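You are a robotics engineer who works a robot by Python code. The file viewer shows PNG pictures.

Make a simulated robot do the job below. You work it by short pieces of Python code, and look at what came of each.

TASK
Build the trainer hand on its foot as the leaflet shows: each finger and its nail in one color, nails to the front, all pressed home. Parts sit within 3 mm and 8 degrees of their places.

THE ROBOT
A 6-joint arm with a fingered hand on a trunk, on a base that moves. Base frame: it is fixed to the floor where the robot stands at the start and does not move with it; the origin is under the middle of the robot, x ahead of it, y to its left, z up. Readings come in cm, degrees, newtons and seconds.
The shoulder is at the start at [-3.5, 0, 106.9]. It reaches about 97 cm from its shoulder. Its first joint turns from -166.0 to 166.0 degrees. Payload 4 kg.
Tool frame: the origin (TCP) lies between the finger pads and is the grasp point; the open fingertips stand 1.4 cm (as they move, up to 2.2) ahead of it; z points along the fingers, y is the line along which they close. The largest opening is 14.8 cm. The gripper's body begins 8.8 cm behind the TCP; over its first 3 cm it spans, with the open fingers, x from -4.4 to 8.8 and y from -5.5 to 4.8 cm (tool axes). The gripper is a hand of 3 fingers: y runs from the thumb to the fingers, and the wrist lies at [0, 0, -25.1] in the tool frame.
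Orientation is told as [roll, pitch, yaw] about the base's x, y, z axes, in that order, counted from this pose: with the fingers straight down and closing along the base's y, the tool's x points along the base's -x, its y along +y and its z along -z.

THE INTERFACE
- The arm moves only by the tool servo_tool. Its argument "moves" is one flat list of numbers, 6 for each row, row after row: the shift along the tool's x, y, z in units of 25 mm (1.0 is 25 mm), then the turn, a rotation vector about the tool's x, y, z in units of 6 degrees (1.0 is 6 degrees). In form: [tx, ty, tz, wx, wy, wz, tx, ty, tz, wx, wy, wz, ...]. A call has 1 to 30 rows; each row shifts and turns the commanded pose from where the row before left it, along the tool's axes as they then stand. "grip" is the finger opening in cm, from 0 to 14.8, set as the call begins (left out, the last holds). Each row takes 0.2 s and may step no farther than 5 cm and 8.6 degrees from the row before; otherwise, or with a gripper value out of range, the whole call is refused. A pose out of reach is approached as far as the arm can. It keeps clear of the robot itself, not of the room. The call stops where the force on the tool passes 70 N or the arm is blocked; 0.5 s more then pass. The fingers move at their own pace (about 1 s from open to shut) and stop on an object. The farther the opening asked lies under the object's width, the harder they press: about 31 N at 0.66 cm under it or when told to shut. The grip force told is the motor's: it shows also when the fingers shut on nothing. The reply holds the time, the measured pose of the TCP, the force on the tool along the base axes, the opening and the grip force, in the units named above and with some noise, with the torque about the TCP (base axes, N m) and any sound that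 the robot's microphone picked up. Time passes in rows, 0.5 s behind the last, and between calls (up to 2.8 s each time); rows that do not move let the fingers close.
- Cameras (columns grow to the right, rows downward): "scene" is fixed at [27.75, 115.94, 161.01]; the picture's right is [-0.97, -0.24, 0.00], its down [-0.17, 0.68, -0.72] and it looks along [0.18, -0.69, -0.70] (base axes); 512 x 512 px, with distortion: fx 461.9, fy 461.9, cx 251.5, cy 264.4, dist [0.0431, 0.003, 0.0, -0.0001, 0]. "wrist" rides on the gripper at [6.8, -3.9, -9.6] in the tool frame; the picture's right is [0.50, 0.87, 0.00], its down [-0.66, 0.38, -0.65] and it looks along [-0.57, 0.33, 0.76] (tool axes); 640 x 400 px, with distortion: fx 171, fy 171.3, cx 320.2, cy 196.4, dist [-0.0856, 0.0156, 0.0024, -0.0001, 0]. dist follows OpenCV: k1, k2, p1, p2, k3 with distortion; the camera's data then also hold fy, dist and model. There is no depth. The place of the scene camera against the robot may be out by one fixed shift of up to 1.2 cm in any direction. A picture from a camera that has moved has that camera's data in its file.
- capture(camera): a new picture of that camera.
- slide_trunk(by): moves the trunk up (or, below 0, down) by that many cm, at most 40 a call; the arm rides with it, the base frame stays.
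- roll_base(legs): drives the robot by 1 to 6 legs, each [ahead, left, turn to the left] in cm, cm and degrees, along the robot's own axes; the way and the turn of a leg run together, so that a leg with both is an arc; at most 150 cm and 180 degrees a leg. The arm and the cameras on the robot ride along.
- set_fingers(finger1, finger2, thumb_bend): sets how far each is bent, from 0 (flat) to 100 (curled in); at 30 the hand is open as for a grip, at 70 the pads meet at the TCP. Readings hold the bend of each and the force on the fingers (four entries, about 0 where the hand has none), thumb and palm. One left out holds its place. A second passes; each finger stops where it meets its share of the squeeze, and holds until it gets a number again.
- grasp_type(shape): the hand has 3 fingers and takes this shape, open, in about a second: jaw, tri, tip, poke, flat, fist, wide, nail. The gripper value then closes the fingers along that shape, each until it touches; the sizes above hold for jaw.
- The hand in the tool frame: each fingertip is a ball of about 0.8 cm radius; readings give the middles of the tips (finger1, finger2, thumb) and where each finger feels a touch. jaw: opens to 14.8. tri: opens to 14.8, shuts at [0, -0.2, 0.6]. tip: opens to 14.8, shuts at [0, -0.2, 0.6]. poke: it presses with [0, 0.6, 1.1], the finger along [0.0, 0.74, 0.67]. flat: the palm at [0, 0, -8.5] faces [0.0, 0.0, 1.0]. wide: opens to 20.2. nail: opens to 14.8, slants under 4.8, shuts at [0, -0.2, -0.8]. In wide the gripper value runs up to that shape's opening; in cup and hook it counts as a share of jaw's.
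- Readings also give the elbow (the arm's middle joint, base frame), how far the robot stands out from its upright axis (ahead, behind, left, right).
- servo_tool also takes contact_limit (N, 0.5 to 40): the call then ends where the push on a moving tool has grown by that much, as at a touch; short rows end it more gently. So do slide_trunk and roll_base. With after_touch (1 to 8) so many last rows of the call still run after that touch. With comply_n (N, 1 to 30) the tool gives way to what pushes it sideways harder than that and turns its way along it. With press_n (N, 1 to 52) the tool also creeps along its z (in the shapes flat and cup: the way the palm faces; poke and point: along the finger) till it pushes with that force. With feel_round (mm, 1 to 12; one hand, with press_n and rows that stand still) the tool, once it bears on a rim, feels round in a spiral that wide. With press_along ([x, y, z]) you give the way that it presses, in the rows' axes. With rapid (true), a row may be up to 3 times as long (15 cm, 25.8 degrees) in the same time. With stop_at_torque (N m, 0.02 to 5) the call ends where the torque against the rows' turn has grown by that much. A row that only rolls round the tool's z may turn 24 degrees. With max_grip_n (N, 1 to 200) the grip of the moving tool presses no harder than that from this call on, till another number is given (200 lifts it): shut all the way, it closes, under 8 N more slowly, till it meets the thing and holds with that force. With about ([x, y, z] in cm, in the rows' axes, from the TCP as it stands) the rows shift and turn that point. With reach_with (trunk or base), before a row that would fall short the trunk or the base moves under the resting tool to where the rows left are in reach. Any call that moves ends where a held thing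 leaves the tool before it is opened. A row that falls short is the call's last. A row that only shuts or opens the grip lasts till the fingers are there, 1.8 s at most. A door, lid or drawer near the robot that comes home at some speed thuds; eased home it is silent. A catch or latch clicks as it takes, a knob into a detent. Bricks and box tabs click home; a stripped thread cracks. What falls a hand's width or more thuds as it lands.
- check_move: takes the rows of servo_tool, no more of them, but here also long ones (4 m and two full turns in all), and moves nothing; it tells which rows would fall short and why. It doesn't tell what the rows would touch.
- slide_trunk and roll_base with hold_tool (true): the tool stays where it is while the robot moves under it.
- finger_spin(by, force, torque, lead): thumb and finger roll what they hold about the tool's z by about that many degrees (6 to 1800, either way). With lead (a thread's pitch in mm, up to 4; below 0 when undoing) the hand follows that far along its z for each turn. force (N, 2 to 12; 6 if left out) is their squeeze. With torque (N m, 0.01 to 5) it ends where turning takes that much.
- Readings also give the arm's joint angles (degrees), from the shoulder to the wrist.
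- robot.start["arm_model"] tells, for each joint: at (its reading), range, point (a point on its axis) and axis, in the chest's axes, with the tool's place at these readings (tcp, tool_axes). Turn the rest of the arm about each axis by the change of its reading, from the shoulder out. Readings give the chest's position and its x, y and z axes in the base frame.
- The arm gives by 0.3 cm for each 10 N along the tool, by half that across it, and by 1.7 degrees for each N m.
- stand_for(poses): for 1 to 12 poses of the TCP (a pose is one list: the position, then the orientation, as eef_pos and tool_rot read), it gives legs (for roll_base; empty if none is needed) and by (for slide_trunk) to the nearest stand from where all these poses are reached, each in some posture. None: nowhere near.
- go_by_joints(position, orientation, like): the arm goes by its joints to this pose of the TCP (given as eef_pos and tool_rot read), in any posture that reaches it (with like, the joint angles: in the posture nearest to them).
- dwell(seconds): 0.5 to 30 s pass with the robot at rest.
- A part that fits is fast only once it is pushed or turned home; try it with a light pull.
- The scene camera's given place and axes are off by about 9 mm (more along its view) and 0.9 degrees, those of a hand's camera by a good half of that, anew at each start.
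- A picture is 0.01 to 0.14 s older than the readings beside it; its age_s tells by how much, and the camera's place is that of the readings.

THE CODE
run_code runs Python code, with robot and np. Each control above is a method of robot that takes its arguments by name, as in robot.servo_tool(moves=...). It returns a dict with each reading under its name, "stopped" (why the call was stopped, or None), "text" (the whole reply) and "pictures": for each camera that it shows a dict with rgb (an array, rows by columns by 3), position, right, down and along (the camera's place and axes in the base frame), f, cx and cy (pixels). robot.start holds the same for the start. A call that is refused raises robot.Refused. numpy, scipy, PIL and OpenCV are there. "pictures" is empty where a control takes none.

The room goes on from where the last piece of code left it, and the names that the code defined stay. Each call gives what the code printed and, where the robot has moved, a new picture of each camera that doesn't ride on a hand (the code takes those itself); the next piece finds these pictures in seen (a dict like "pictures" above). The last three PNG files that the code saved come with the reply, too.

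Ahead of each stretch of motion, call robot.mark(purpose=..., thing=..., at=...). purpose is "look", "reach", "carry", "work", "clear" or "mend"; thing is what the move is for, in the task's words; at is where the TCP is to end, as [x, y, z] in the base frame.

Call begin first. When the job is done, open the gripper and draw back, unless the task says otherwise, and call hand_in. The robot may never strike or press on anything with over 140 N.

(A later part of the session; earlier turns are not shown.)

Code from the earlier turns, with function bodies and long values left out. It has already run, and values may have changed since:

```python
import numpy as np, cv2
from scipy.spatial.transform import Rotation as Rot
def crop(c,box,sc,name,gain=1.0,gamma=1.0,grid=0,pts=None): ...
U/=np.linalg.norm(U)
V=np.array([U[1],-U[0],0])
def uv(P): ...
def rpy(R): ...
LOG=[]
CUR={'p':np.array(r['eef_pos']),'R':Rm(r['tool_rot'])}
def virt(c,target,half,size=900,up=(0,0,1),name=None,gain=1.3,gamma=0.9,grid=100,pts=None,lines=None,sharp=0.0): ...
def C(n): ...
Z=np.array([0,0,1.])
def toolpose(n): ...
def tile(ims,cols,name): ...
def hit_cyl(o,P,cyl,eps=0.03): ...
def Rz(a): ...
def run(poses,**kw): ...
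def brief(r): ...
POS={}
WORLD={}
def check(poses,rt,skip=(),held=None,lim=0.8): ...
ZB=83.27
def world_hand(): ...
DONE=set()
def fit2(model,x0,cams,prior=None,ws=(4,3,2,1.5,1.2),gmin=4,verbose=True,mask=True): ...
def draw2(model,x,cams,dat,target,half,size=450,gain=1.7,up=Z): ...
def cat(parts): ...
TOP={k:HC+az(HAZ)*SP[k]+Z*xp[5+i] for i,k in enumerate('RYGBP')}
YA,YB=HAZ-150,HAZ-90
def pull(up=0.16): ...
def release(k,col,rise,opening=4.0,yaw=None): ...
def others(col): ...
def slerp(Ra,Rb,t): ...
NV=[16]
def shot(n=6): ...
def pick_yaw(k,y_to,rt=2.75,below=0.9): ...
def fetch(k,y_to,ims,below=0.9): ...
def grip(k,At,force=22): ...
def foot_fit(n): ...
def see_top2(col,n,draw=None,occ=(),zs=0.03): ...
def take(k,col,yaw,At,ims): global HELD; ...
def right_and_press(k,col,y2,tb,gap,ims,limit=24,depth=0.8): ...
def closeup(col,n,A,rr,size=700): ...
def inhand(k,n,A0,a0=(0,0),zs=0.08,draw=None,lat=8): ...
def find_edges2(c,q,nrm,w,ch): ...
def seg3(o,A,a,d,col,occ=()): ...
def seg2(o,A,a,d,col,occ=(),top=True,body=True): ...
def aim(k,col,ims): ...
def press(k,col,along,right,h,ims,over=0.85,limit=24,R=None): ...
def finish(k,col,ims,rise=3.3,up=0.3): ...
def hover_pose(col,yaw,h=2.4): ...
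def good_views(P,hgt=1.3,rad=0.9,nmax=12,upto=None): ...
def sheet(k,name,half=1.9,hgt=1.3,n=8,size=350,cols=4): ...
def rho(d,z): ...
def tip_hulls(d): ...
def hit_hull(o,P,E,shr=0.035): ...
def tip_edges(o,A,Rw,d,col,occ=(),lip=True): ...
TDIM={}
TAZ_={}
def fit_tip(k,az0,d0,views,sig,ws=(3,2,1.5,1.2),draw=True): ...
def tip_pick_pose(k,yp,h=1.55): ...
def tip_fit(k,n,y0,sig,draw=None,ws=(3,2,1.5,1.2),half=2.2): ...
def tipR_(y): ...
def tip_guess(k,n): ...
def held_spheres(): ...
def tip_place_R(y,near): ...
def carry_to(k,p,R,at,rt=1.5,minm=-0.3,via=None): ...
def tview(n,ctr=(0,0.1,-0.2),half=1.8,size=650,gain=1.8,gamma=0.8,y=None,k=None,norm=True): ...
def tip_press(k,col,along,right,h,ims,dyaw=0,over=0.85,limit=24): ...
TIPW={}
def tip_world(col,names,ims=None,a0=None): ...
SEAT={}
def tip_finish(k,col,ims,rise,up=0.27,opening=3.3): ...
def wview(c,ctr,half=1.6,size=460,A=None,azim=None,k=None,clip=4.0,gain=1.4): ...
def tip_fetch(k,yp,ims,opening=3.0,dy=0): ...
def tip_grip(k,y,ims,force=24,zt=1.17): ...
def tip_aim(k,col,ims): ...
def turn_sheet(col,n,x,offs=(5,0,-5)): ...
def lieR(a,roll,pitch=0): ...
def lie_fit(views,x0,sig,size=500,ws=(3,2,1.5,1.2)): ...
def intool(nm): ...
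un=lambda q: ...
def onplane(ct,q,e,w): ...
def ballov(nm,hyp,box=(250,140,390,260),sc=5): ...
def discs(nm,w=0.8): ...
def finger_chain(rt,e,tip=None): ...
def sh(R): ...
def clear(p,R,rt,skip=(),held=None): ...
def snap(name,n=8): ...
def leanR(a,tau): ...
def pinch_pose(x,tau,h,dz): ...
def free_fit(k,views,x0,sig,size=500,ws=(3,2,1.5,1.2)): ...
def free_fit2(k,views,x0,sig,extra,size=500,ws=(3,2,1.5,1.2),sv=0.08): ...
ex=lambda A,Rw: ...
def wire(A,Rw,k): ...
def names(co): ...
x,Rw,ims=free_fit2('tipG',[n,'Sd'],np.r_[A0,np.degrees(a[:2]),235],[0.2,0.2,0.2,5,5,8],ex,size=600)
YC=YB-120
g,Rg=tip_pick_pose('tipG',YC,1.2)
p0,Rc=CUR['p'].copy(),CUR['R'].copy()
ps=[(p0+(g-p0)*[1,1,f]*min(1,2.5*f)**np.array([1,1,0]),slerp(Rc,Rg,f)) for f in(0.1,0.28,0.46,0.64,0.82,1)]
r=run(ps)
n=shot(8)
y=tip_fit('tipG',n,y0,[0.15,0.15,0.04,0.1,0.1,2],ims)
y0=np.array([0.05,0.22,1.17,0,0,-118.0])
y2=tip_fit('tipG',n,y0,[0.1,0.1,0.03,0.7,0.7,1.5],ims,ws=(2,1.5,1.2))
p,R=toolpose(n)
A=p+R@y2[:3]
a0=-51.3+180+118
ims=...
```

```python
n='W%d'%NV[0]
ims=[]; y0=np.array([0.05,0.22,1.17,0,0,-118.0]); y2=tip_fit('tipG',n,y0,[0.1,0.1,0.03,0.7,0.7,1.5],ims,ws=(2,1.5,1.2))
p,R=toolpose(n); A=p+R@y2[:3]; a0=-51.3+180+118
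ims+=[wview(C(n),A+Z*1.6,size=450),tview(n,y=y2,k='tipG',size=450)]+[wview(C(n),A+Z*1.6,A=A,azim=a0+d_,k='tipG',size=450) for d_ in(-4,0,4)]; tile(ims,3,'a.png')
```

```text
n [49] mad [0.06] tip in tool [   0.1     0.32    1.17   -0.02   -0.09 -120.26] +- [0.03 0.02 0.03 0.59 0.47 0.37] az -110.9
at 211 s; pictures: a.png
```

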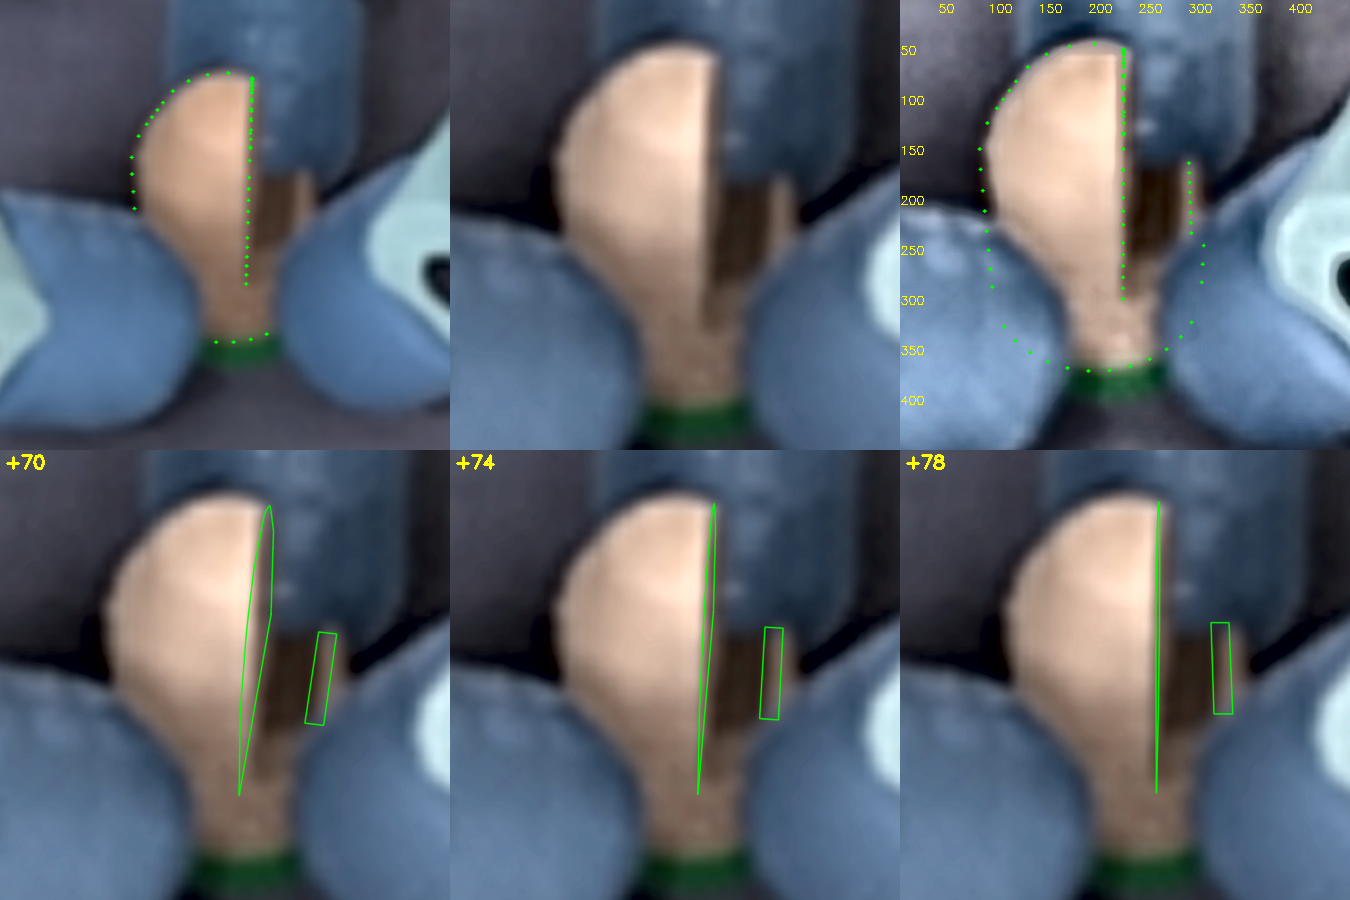

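```python
y2=np.array([0.08,0.30,1.17,0,0,-119.3]); HELD=dict(k='tipG',y=y2); R=tip_place_R(y2,YC); print(rpy(R)); ims=[]
p=TOP['G']+np.array([0.03,0.08,2.4])-R@y2[:3]
r=carry_to('tipG',p,R,p-Z*2.4,rt=1.35)
if not r['stopped']:
    err=tip_aim('tipG','G',ims); tile(ims,3,'a.png')
```

```text
[   0.            0.         -126.28617341]
path rows 15 margin 0.06 {'fingY': 0.72, 'mat': 0.57}
t 214.3 pos [57.64, 42.05, 107.85] rot [0.2, 0.0, -126.1] F [0.1, -0.3, 0.1] mF None M [-0.02, -0.03, 0.01] open 1.09 gf 17.0 heard None stop 
   [[1.31, 0.77, 0.46], [-1.18, 0.81, 0.65], [-0.01, -0.87, 0.51]] [16.8, 16.9, 0.0, 0.0, 14.1, 0.0]
n [51] mad [0.31] tip in tool [   0.07    0.33    1.17   -0.29    0.35 -119.49] +- [0.03 0.03 0.02 1.04 0.71 0.52] az 173.4
n [13] mad [0.26] top G [-0.01 -0.22  0.01] [0.02 0.07 0.05]
n [14] mad [0.19] top2 G [-0.05  0.04  0.  ] [0.02 0.05 0.03]
err [0.1 0.1 2.5] (along,right) [-0.11 -0.09] A-TOP (along,right) [-0.01 -0.07] tilt [-0.1  0.1] tips [0.06 0.43 0.54]
at 214 s; pictures: scene, b.png, a.png
```

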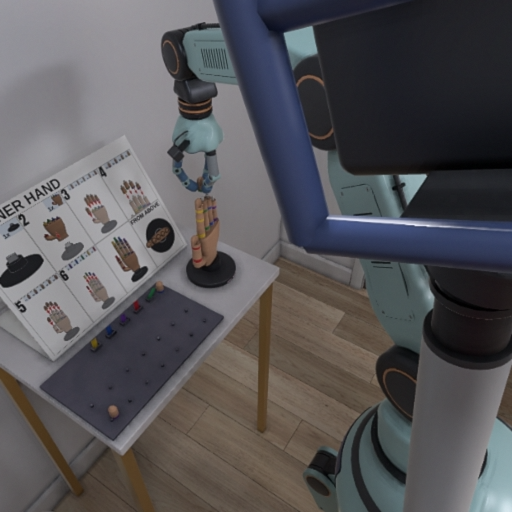

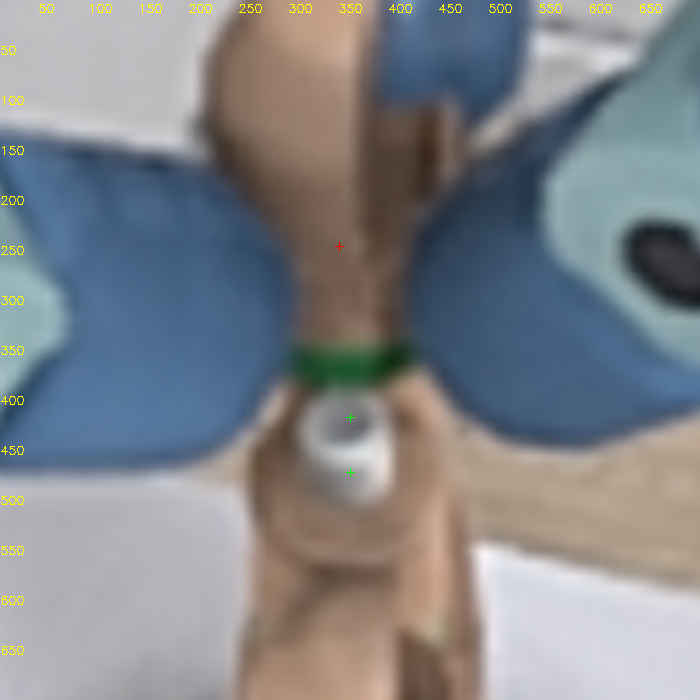

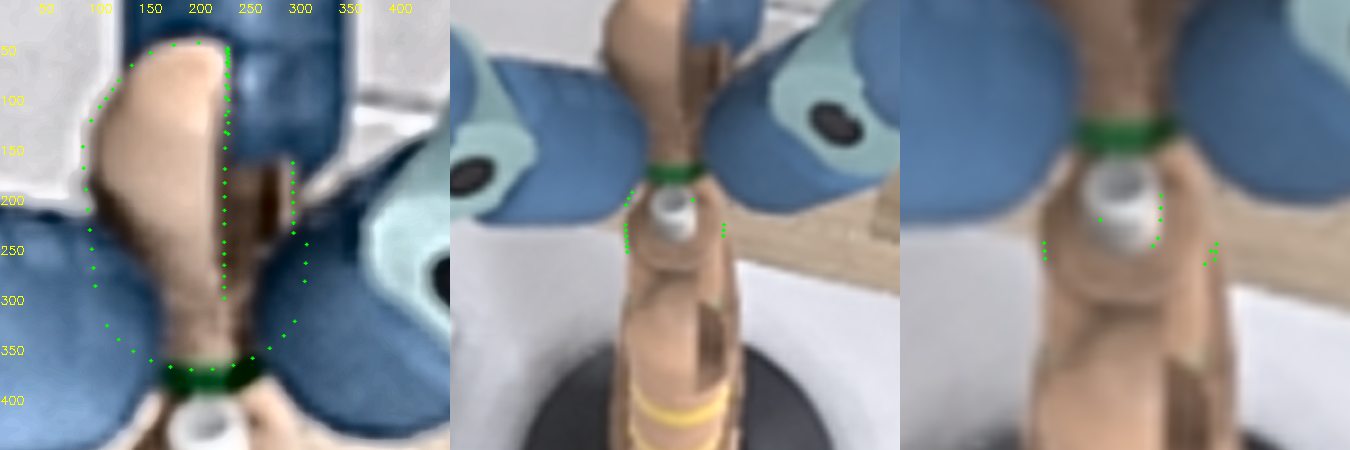

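```python
ims=[]; h=tip_press('tipG','G',0.04,-0.04,2.5,ims,over=0.8); print(h); tile(ims,2,'a.png')
```

```text
clearance {'fingY': -0.19, 'fingG': 0.01, 'fingB': 0.58}
t 216.4 pos [57.7, 42.11, 105.08] rot [0.6, -0.2, -126.0] F [0.2, -0.4, 14.3] mF None M [-0.04, -0.07, 0.03] open 1.18 gf 24.2 heard snap stop 
   above seat by -0.27 cmd -0.8 [28.0, 25.5, 0.0, 0.1, 21.2, 0.0] [[1.2, 0.88, 0.44], [-1.18, 0.81, 0.65], [-0.01, -0.87, 0.51]]
snap
at 216 s; pictures: scene, a.png
```

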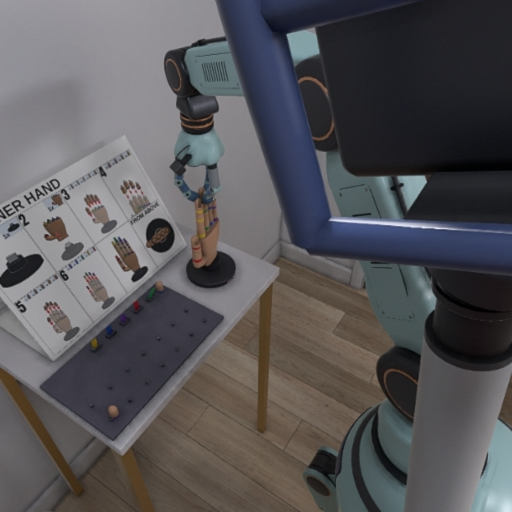

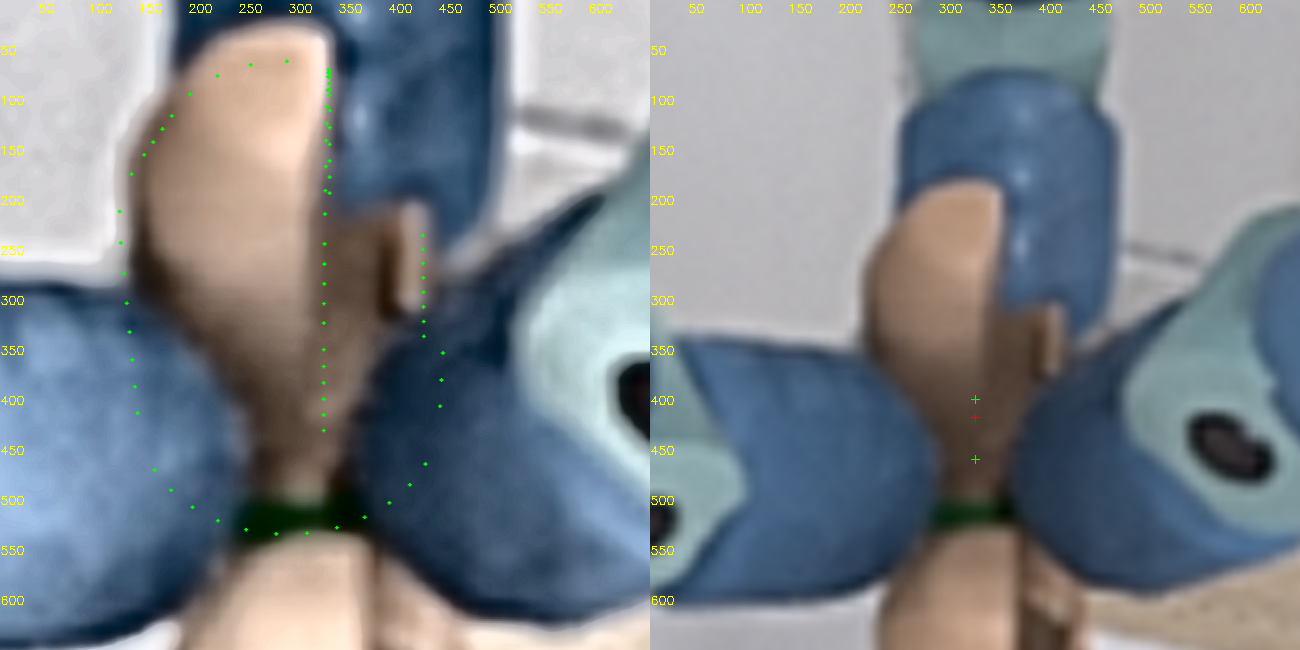

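```python
ims=[]; x=tip_finish('tipG','G',ims,4.0,up=0.4); print(x); n='W%d'%NV[0]
tile(turn_sheet('G',n,x),4,'a.png'); crop(C(n),(0,0,640,400),2,'b.png',gain=1.4)
```

```text
t 217.5 pos [57.84, 42.1, 105.39] rot [-0.1, 0.0, -126.0] F [-0.8, -0.2, -7.6] mF [-0.4, 0.19, -6.07] M [0.0, 0.03, 0.05] open 1.12 gf 23.6 heard None stop 
   rose 0.31
Traceback (most recent call last):
  File "code124", line 1, in <module>
    ims=[]; x=tip_finish('tipG','G',ims,4.0,up=0.4); print(x); n='W%d'%NV[0]
              ~~~~~~~~~~^^^^^^^^^^^^^^^^^^^^^^^^^^^
  File "code83", line 15, in tip_finish
    if r['mean force'][2]>-0.7 or r['eef_pos'][2]-z>0.3: raise RuntimeError('pull did not hold')
                                                         ^^^^^^^^^^^^^^^^^^^^^^^^^^^^^^^^^^^^^^^
RuntimeError: pull did not hold
at 218 s; pictures: scene
```

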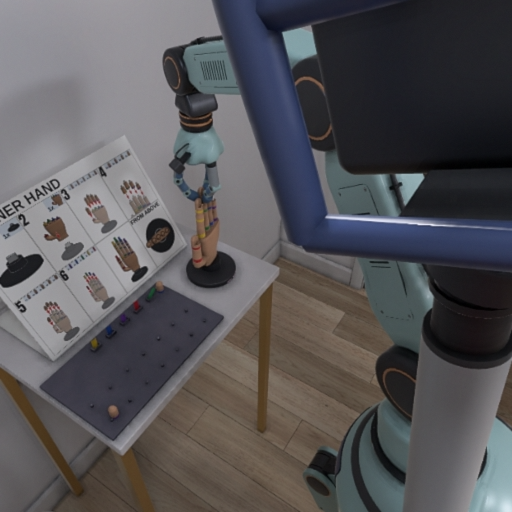

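```python
def tip_done(k,col,ims,rise,opening=3.3):
    r=release(k,col,rise,opening=opening); SEAT[col]=TOP[col].copy(); TOP[col]=TOP[col]+Z*TDIM[k][7]; DONE.add(col); world_hand()
    n=shot(8); TIPW[col]=[n]; return tip_world(col,[n],ims)
ims=[]; x=tip_done('tipG','G',ims,4.0); print(x); n='W%d'%NV[0]
tile(turn_sheet('G',n,x),4,'a.png'); crop(C(n),(0,0,640,400),2,'b.png',gain=1.4)
```

```text
t 220.2 pos [57.66, 42.14, 109.63] rot [0.0, 0.0, -126.0] F [1.0, -0.3, 0.8] mF None M [0.01, -0.01, -0.01] open 3.39 gf 0.0 heard None stop 
n [43] mad [0.26] placed tipG [-0.   -0.14  0.  ] turn off front -8.3 +- 0.7
[ -0.0015982   -0.14472687   0.00320762 164.76291257  -0.00006393  -0.00898907   0.00115474]
at 220 s; pictures: scene, a.png, b.png
```

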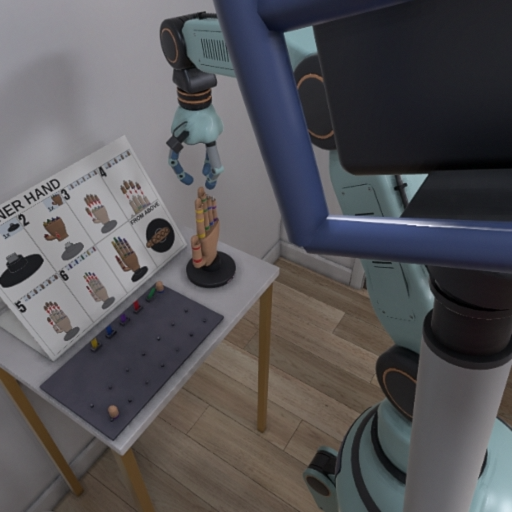

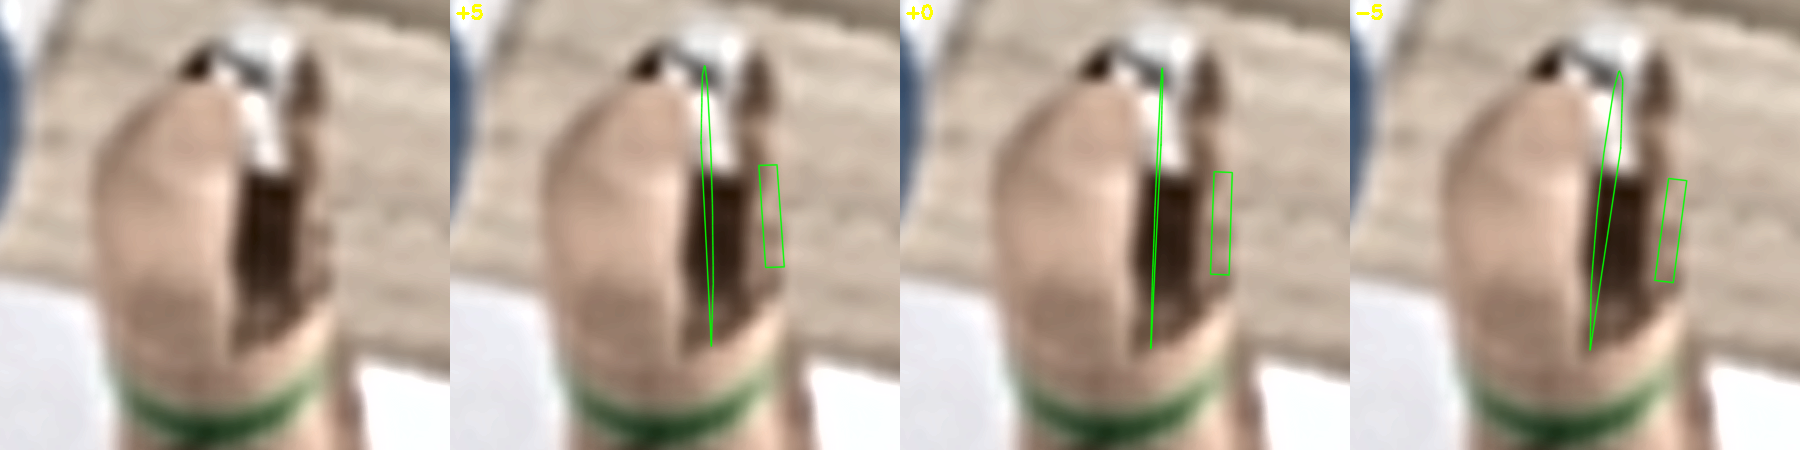

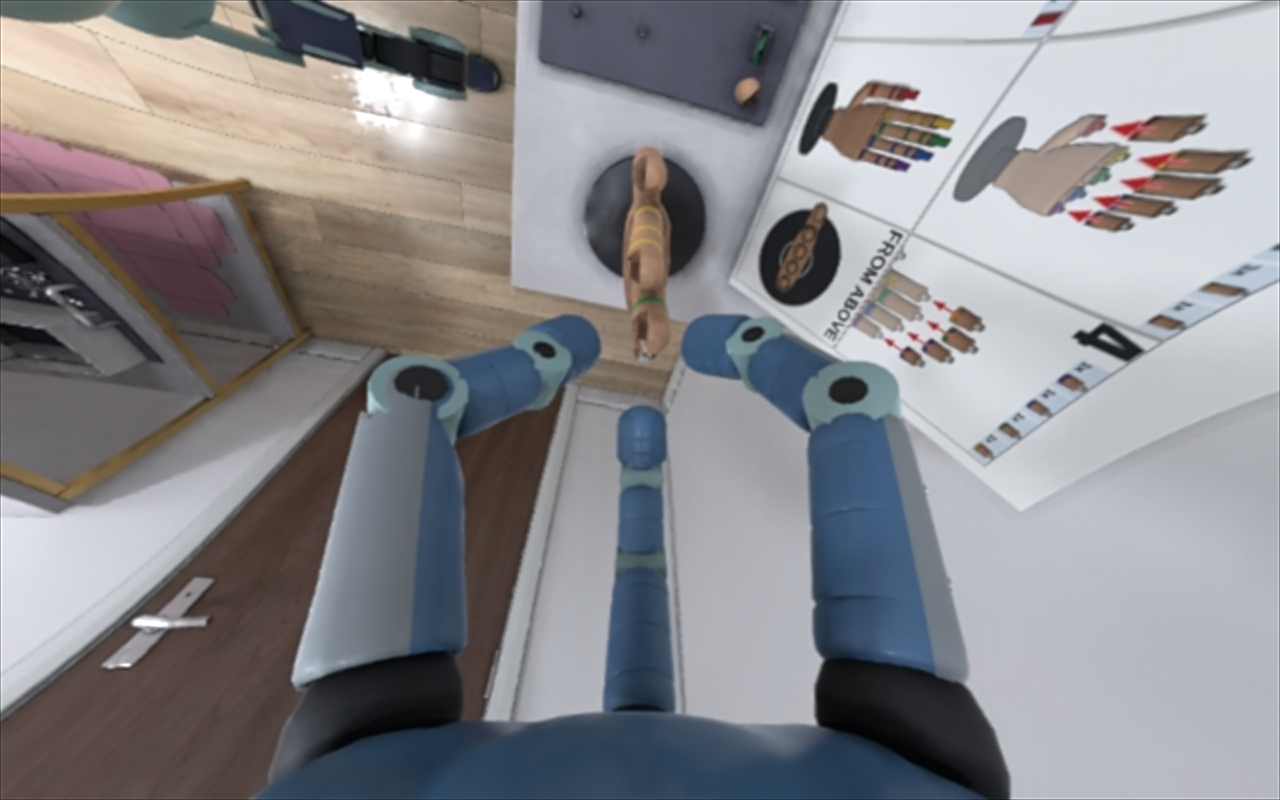

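```python
print(NV)
ims=[]
P=POS['nailG']-U*1.0
for nm in ['W%d'%i for i in range(73,NV[0]+1)]+['Sc']:
    c=C(nm); o=virt(c,P+Z*1.3,3.2,400,gain=2.0,sharp=1.0,grid=0)['img']; d=c['position']-P
    cv2.putText(o,'%s az%.0f el%.0f d%.0f'%(nm,np.degrees(np.arctan2(d[1],d[0])),np.degrees(np.arctan2(d[2],np.hypot(d[0],d[1]))),np.linalg.norm(d)),(4,14),0,0.45,(255,255,0),1); ims.append(o)
tile(ims,4,'a.png')
```

```text
[84]
at 220 s; pictures: a.png
```

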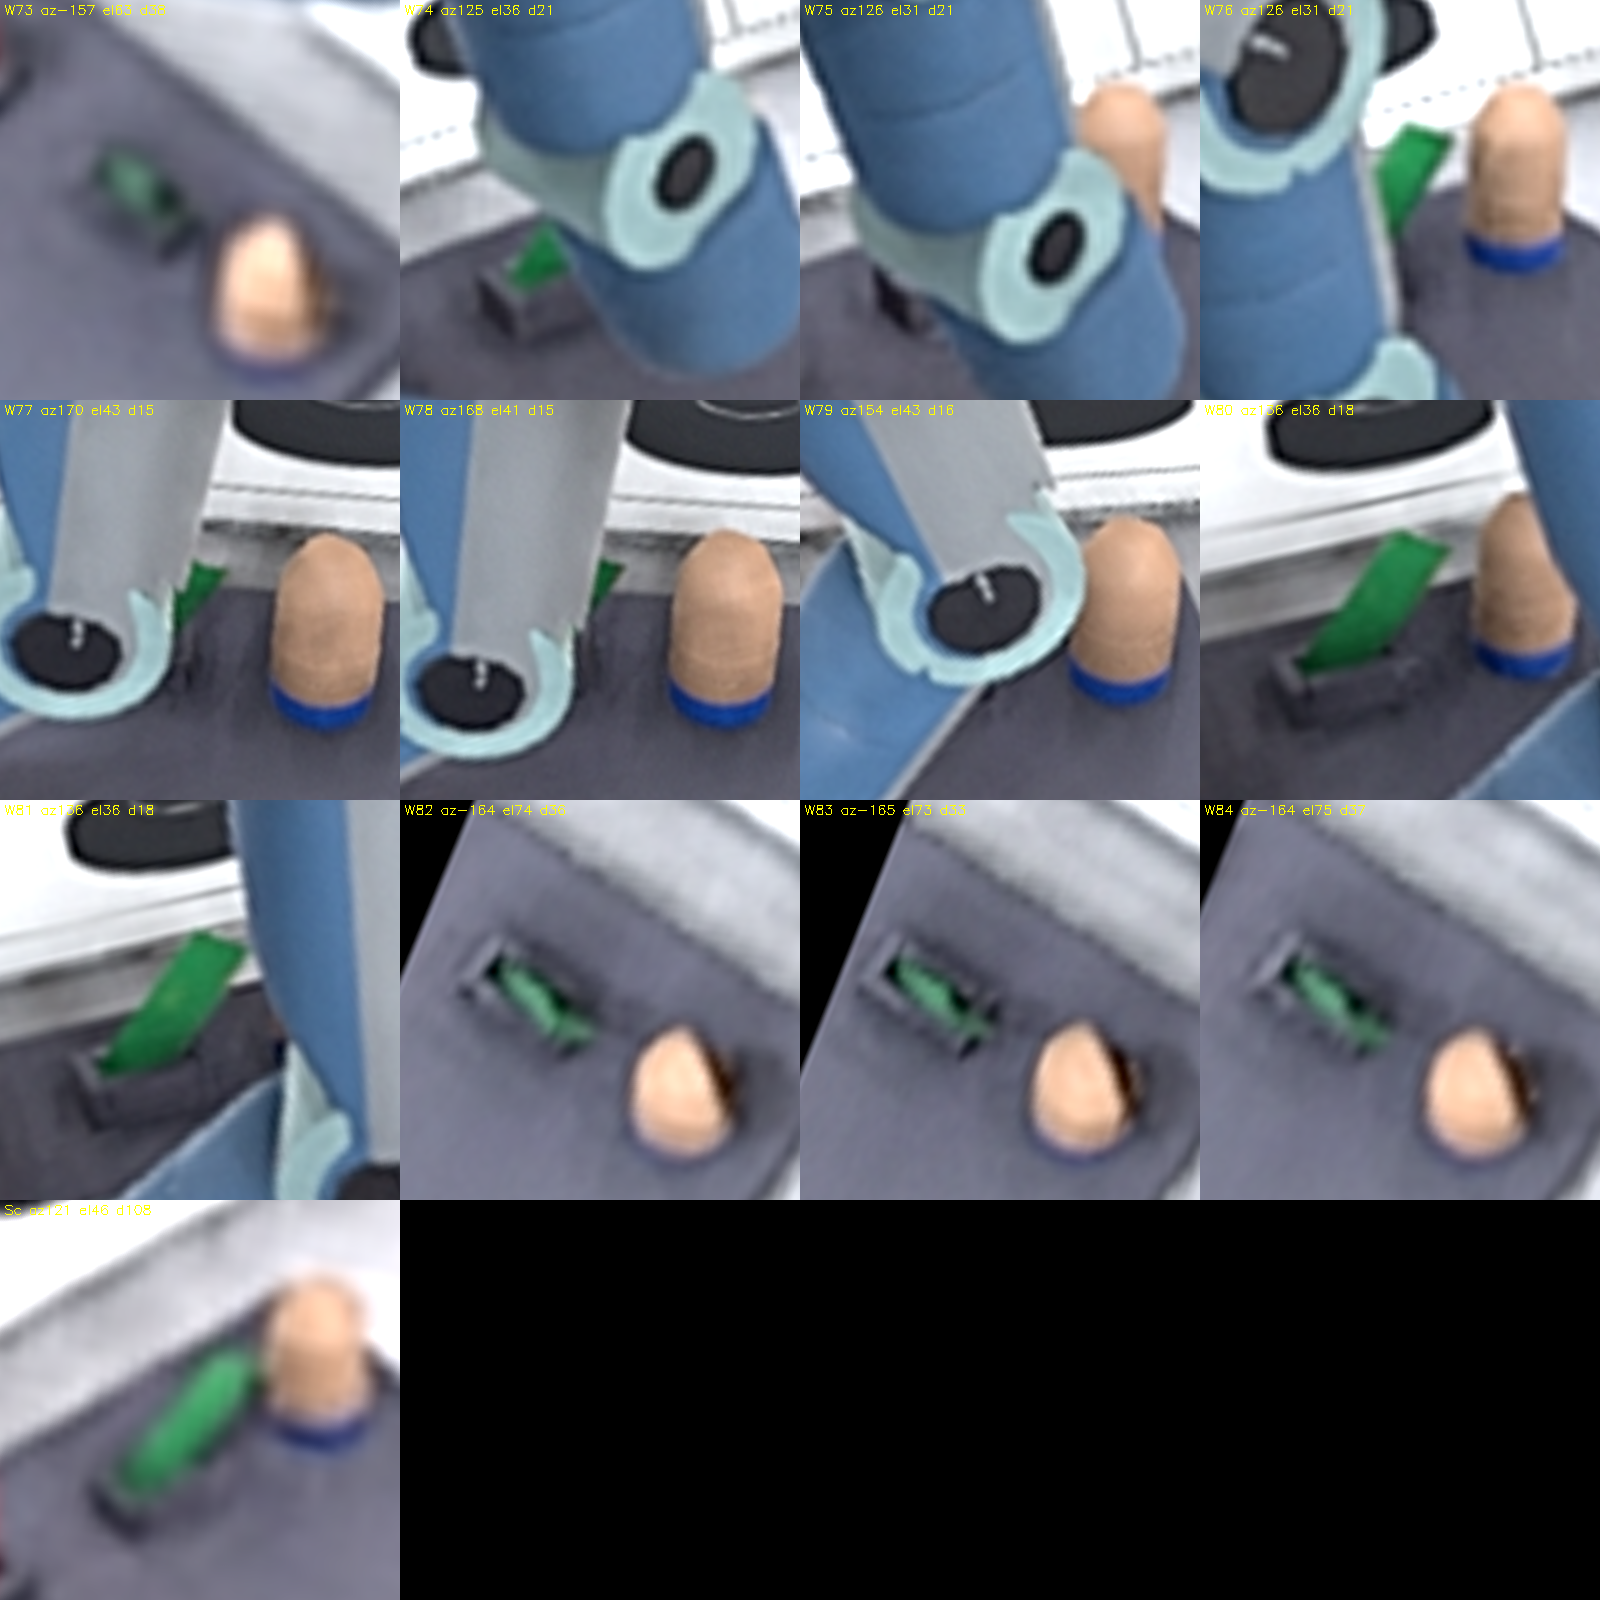

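```python
ims=[]
for k in('nailR','nailY'):
    ims+=sheet(k,None,half=2.0,hgt=1.5,n=10,size=330)
tile(ims,5,'a.png')
ims=[]
for k in('nailP','nailB'):
    ims+=sheet(k,None,half=2.0,hgt=1.5,n=10,size=330)
tile(ims,5,'b.png')
```

```text
at 220 s; pictures: a.png, b.png
```

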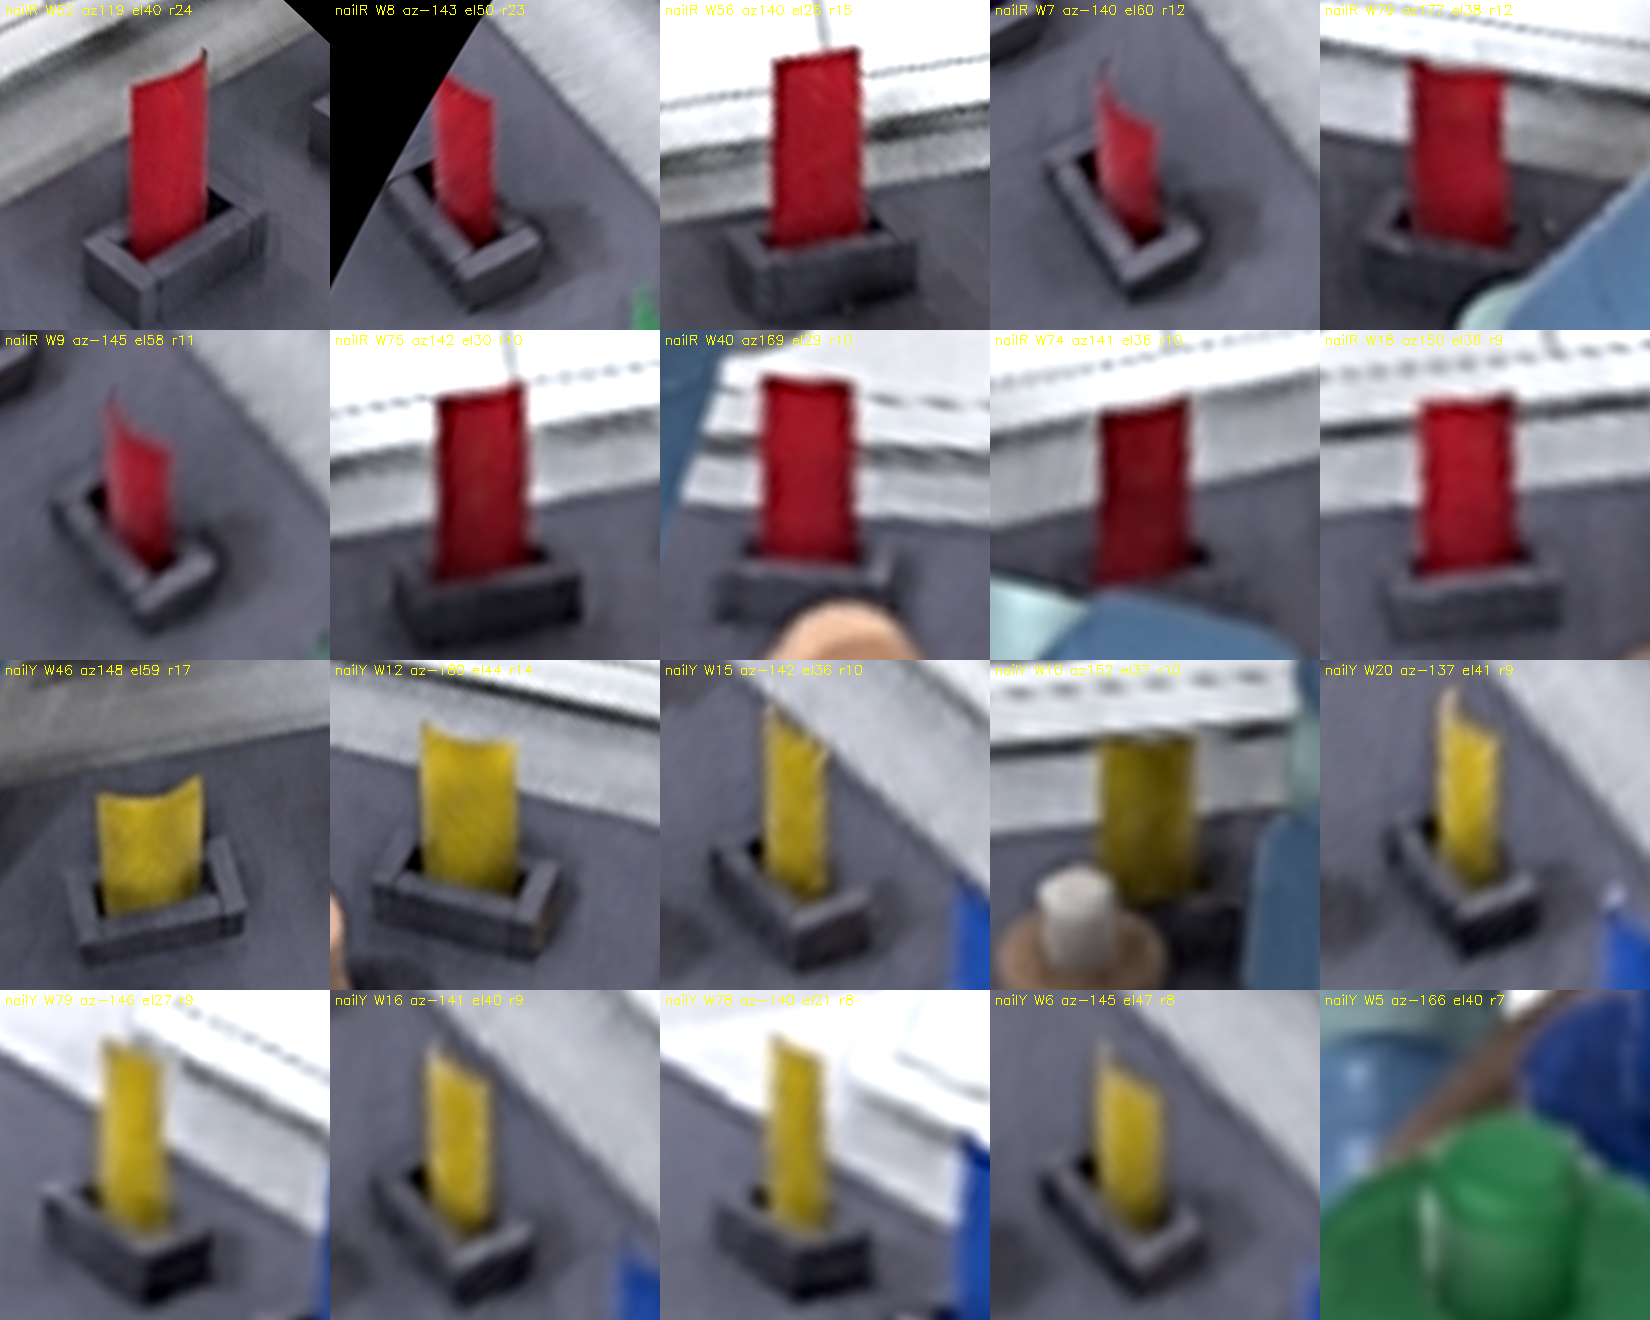

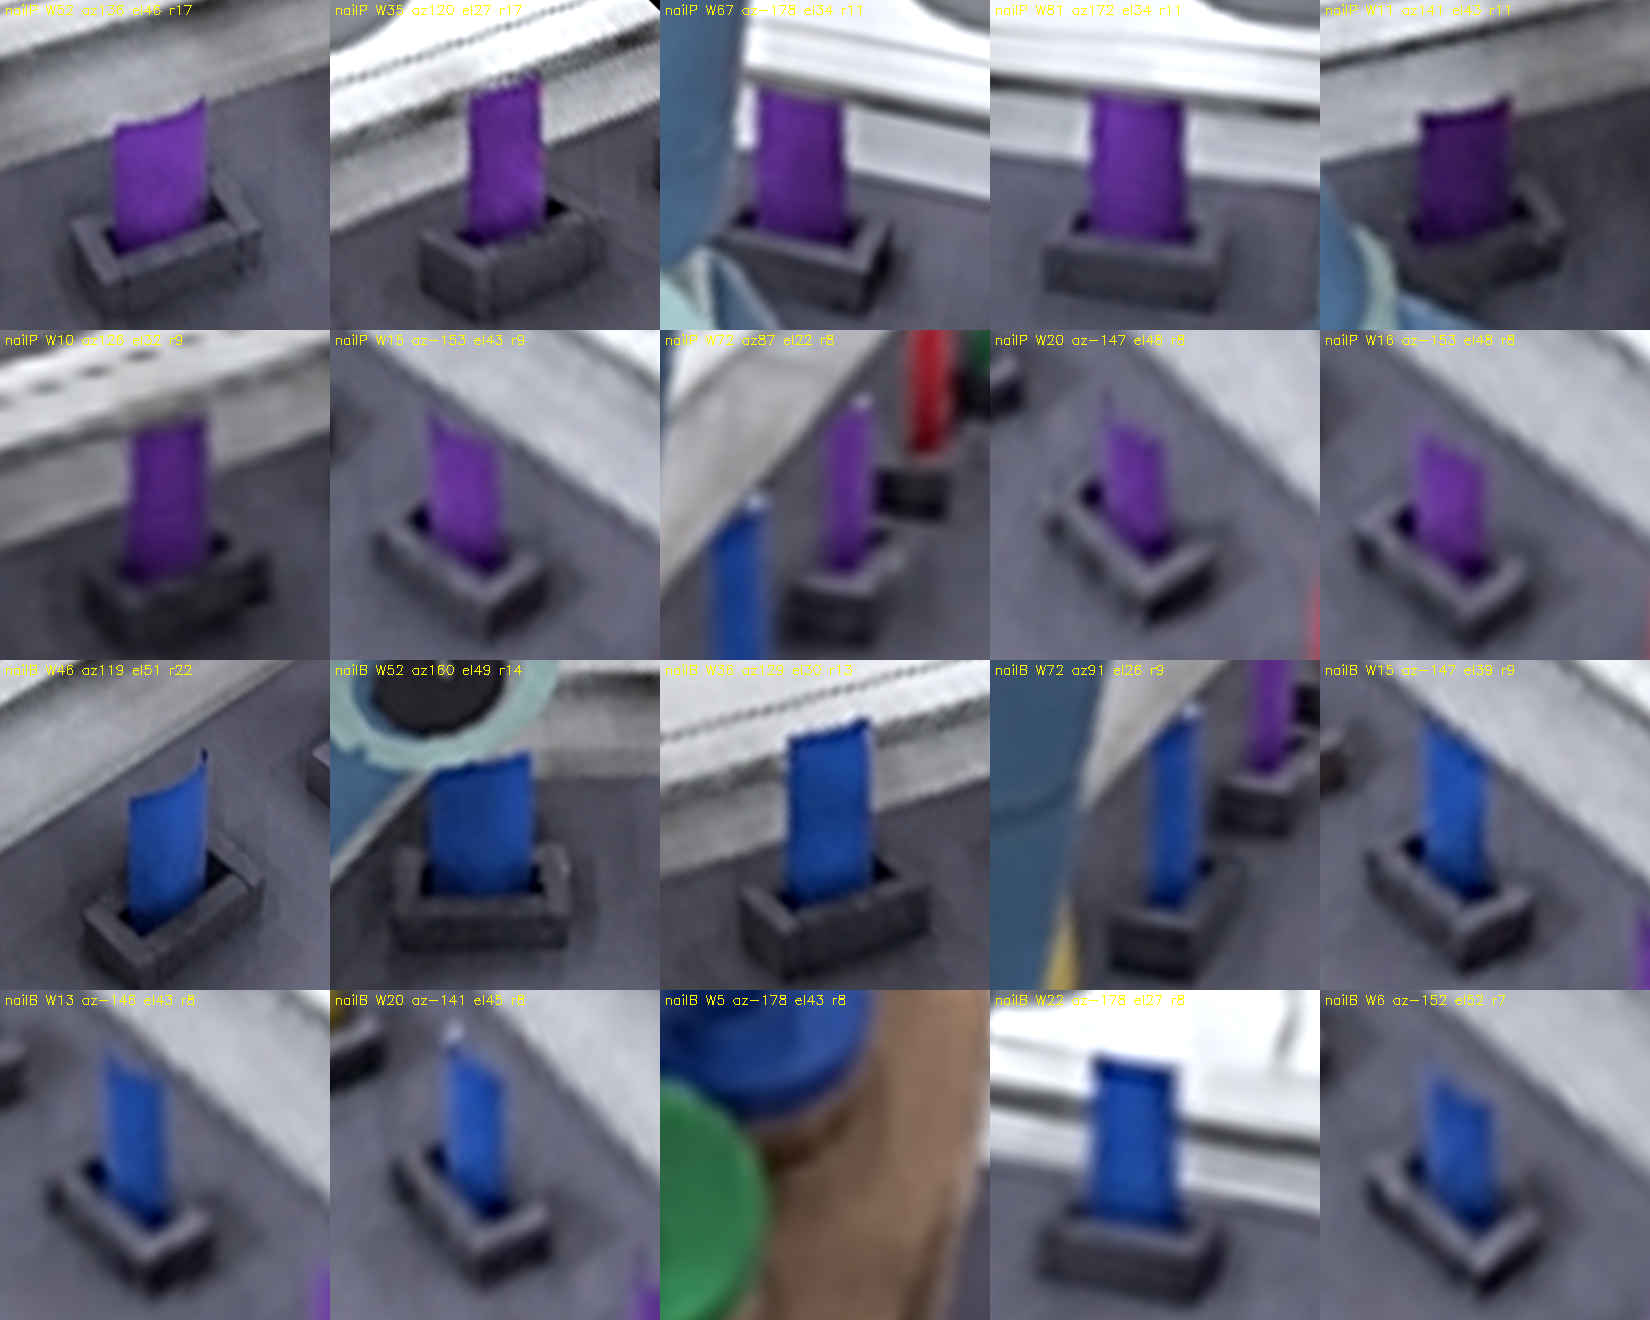

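```python
CHV={'R':[1,-.5,-.5],'G':[-.6,1,-.4],'B':[-.7,-.3,1],'Y':[.5,.5,-1],'P':[.5,-1,.5]}
def chroma(c,col):
    o=dict(c); g=c['rgb'].astype(np.float32)@np.array(CHV[col],np.float32)*1.5; o['rgb']=np.repeat(g[...,None],3,2); o['rgb0']=c['rgb']; return o
def nail_arc(d,f):
    w,s=d[:2]; ro=(w*w/4+s*s)/(2*s); ph=np.arcsin(w/2/ro)*f
    return np.c_[ro*np.cos(ph)-(ro-s),ro*np.sin(ph)],np.c_[-np.sin(ph),np.cos(ph)]
def nailR_(x): return Rot.from_rotvec([-x[4],x[3],0],degrees=True).as_matrix()@Rz(x[5])
def nail_edges(o,A,Rw,d,z0=1.1,bottom=False,occ=()):
    """d: width, sagitta, length"""
    ol=Rw.T@(o-A); Pa,Ta=nail_arc(d,np.linspace(-1,1,41)); v=Pa-ol[:2]; c0=-ol[:2]; ang=np.arctan2(c0[0]*v[:,1]-c0[1]*v[:,0],v@c0); parts=[]
    zs=np.linspace(z0,d[2]-0.2,12); mid=(Pa[ang.argmin()]+Pa[ang.argmax()])/2
    for i in(ang.argmin(),ang.argmax()):
        parts.append((np.c_[0*zs+Pa[i,0],0*zs+Pa[i,1],zs],np.tile([0,0,1.],(12,1)),True,np.c_[0*zs+mid[0],0*zs+mid[1],zs],0))
    Pa,Ta=nail_arc(d,np.linspace(-0.85,0.85,9)); o9=np.zeros(9); vv=ol[:2]-Pa; vv/=np.linalg.norm(vv,axis=1)[:,None]; ok=abs(vv[:,0]*Ta[:,1]-vv[:,1]*Ta[:,0])>0.3
    parts.append((np.c_[Pa,o9+d[2]],np.c_[Ta,o9],ok,np.c_[Pa,o9+d[2]-0.5],0))
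    if bottom: parts.append((np.c_[Pa,o9],np.c_[Ta,o9],ok,np.c_[Pa,o9+0.5],0))
    P,Tn,vis,Pin,ch=cat(parts); P=A+P@Rw.T; vis=vis.copy()
    for cy in occ: vis&=~hit_cyl(o,P,cy)
    return P,Tn@Rw.T,vis,A+Pin@Rw.T,ch
def drawn(m,x,cams,dat,tg,half=2.0,size=330,gain=1.9):
    return draw2(m,x,[dict(c,rgb=c['rgb0']) for c in cams],dat,tg,half,size,gain=gain)
NAIL={}; ND={}
def fit_nail(col,views,x0,sig,ws=(3,2,1.5,1.2),sv=0.06):
    cams=[chroma(C(v),col) for v in views]; nv=len(cams)
    m=lambda x,i,c:nail_edges(c['position'],x[:3]+x[9+3*i:12+3*i],nailR_(x),x[6:9])
    x0=np.r_[x0,np.zeros(3*nv)]
    x,sd,dat=fit2(m,x0,cams,prior=lambda x:(x-x0)/np.r_[sig,np.ones(3*nv)*sv],ws=ws)
    Rw=nailR_(x); print('\n',col,np.round(x[:9],2),'uv',uv(x[:3]),'lean u,v',np.round(np.degrees([Rw[:,2]@U,Rw[:,2]@V]),1),'\n  sd',np.round(sd[:9],2)); NAIL[col]=x[:6].copy(); ND[col]=x[6:9].copy()
    return drawn(m,x,cams,dat,x[:3]+Rw[:,2]*1.6)
NVW={'R':['W52','W56','W7','W79','W40'],'Y':['W46','W12','W15','W20','W79'],'P':['W52','W35','W67','W81','W15'],'B':['W46','W35','W15','W22','W13']}
ims=[]
for col,L_ in(('R',3.2),('Y',3.2),('P',2.7),('B',3.1)):
    ims+=fit_nail(col,NVW[col],np.r_[POS['nail'+col],0,0,161,1.2,0.22,L_],[0.2,0.2,0.01,3,3,5,0.1,0.05,0.3])
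tile(ims,5,'a.png')
```

```text
n [31, 32, 18, 32, 33] mad [0.23, 0.26, 0.16, 0.29, 0.22] 
 R [ 69.44  57.34  83.27  -0.36   0.89 160.35   1.32   0.19   3.27] uv [27.4 21.1 83.3] lean u,v [ 0.7 -0.6] 
  sd [0.05 0.04 0.01 0.54 0.5  0.68 0.01 0.02 0.04]
n [31, 33, 30, 28, 31] mad [0.24, 0.22, 0.17, 0.3, 0.17] 
 Y [ 73.33  68.8   83.27   0.91  -0.48 164.6    1.27   0.29   3.17] uv [39.5 21.1 83.3] lean u,v [-0.2  1. ] 
  sd [0.06 0.04 0.01 0.7  0.38 0.84 0.01 0.02 0.05]
n [33, 32, 33, 33, 29] mad [0.13, 0.23, 0.11, 0.17, 0.25] 
 P [ 70.63  61.18  83.27   0.24  -0.51 159.99   1.23   0.15   2.8 ] uv [31.4 21.  83.3] lean u,v [-0.4  0.4] 
  sd [0.05 0.04 0.01 0.71 0.5  0.65 0.01 0.03 0.05]
n [24, 33, 32, 33, 29] mad [0.31, 0.16, 0.15, 0.22, 0.11] 
 B [ 71.94  64.98  83.27   0.04  -0.67 162.89   1.27   0.14   3.1 ] uv [35.4 21.  83.3] lean u,v [-0.6  0.3] 
  sd [0.04 0.04 0.01 0.52 0.56 0.52 0.01 0.03 0.05]
at 220 s; pictures: a.png
```

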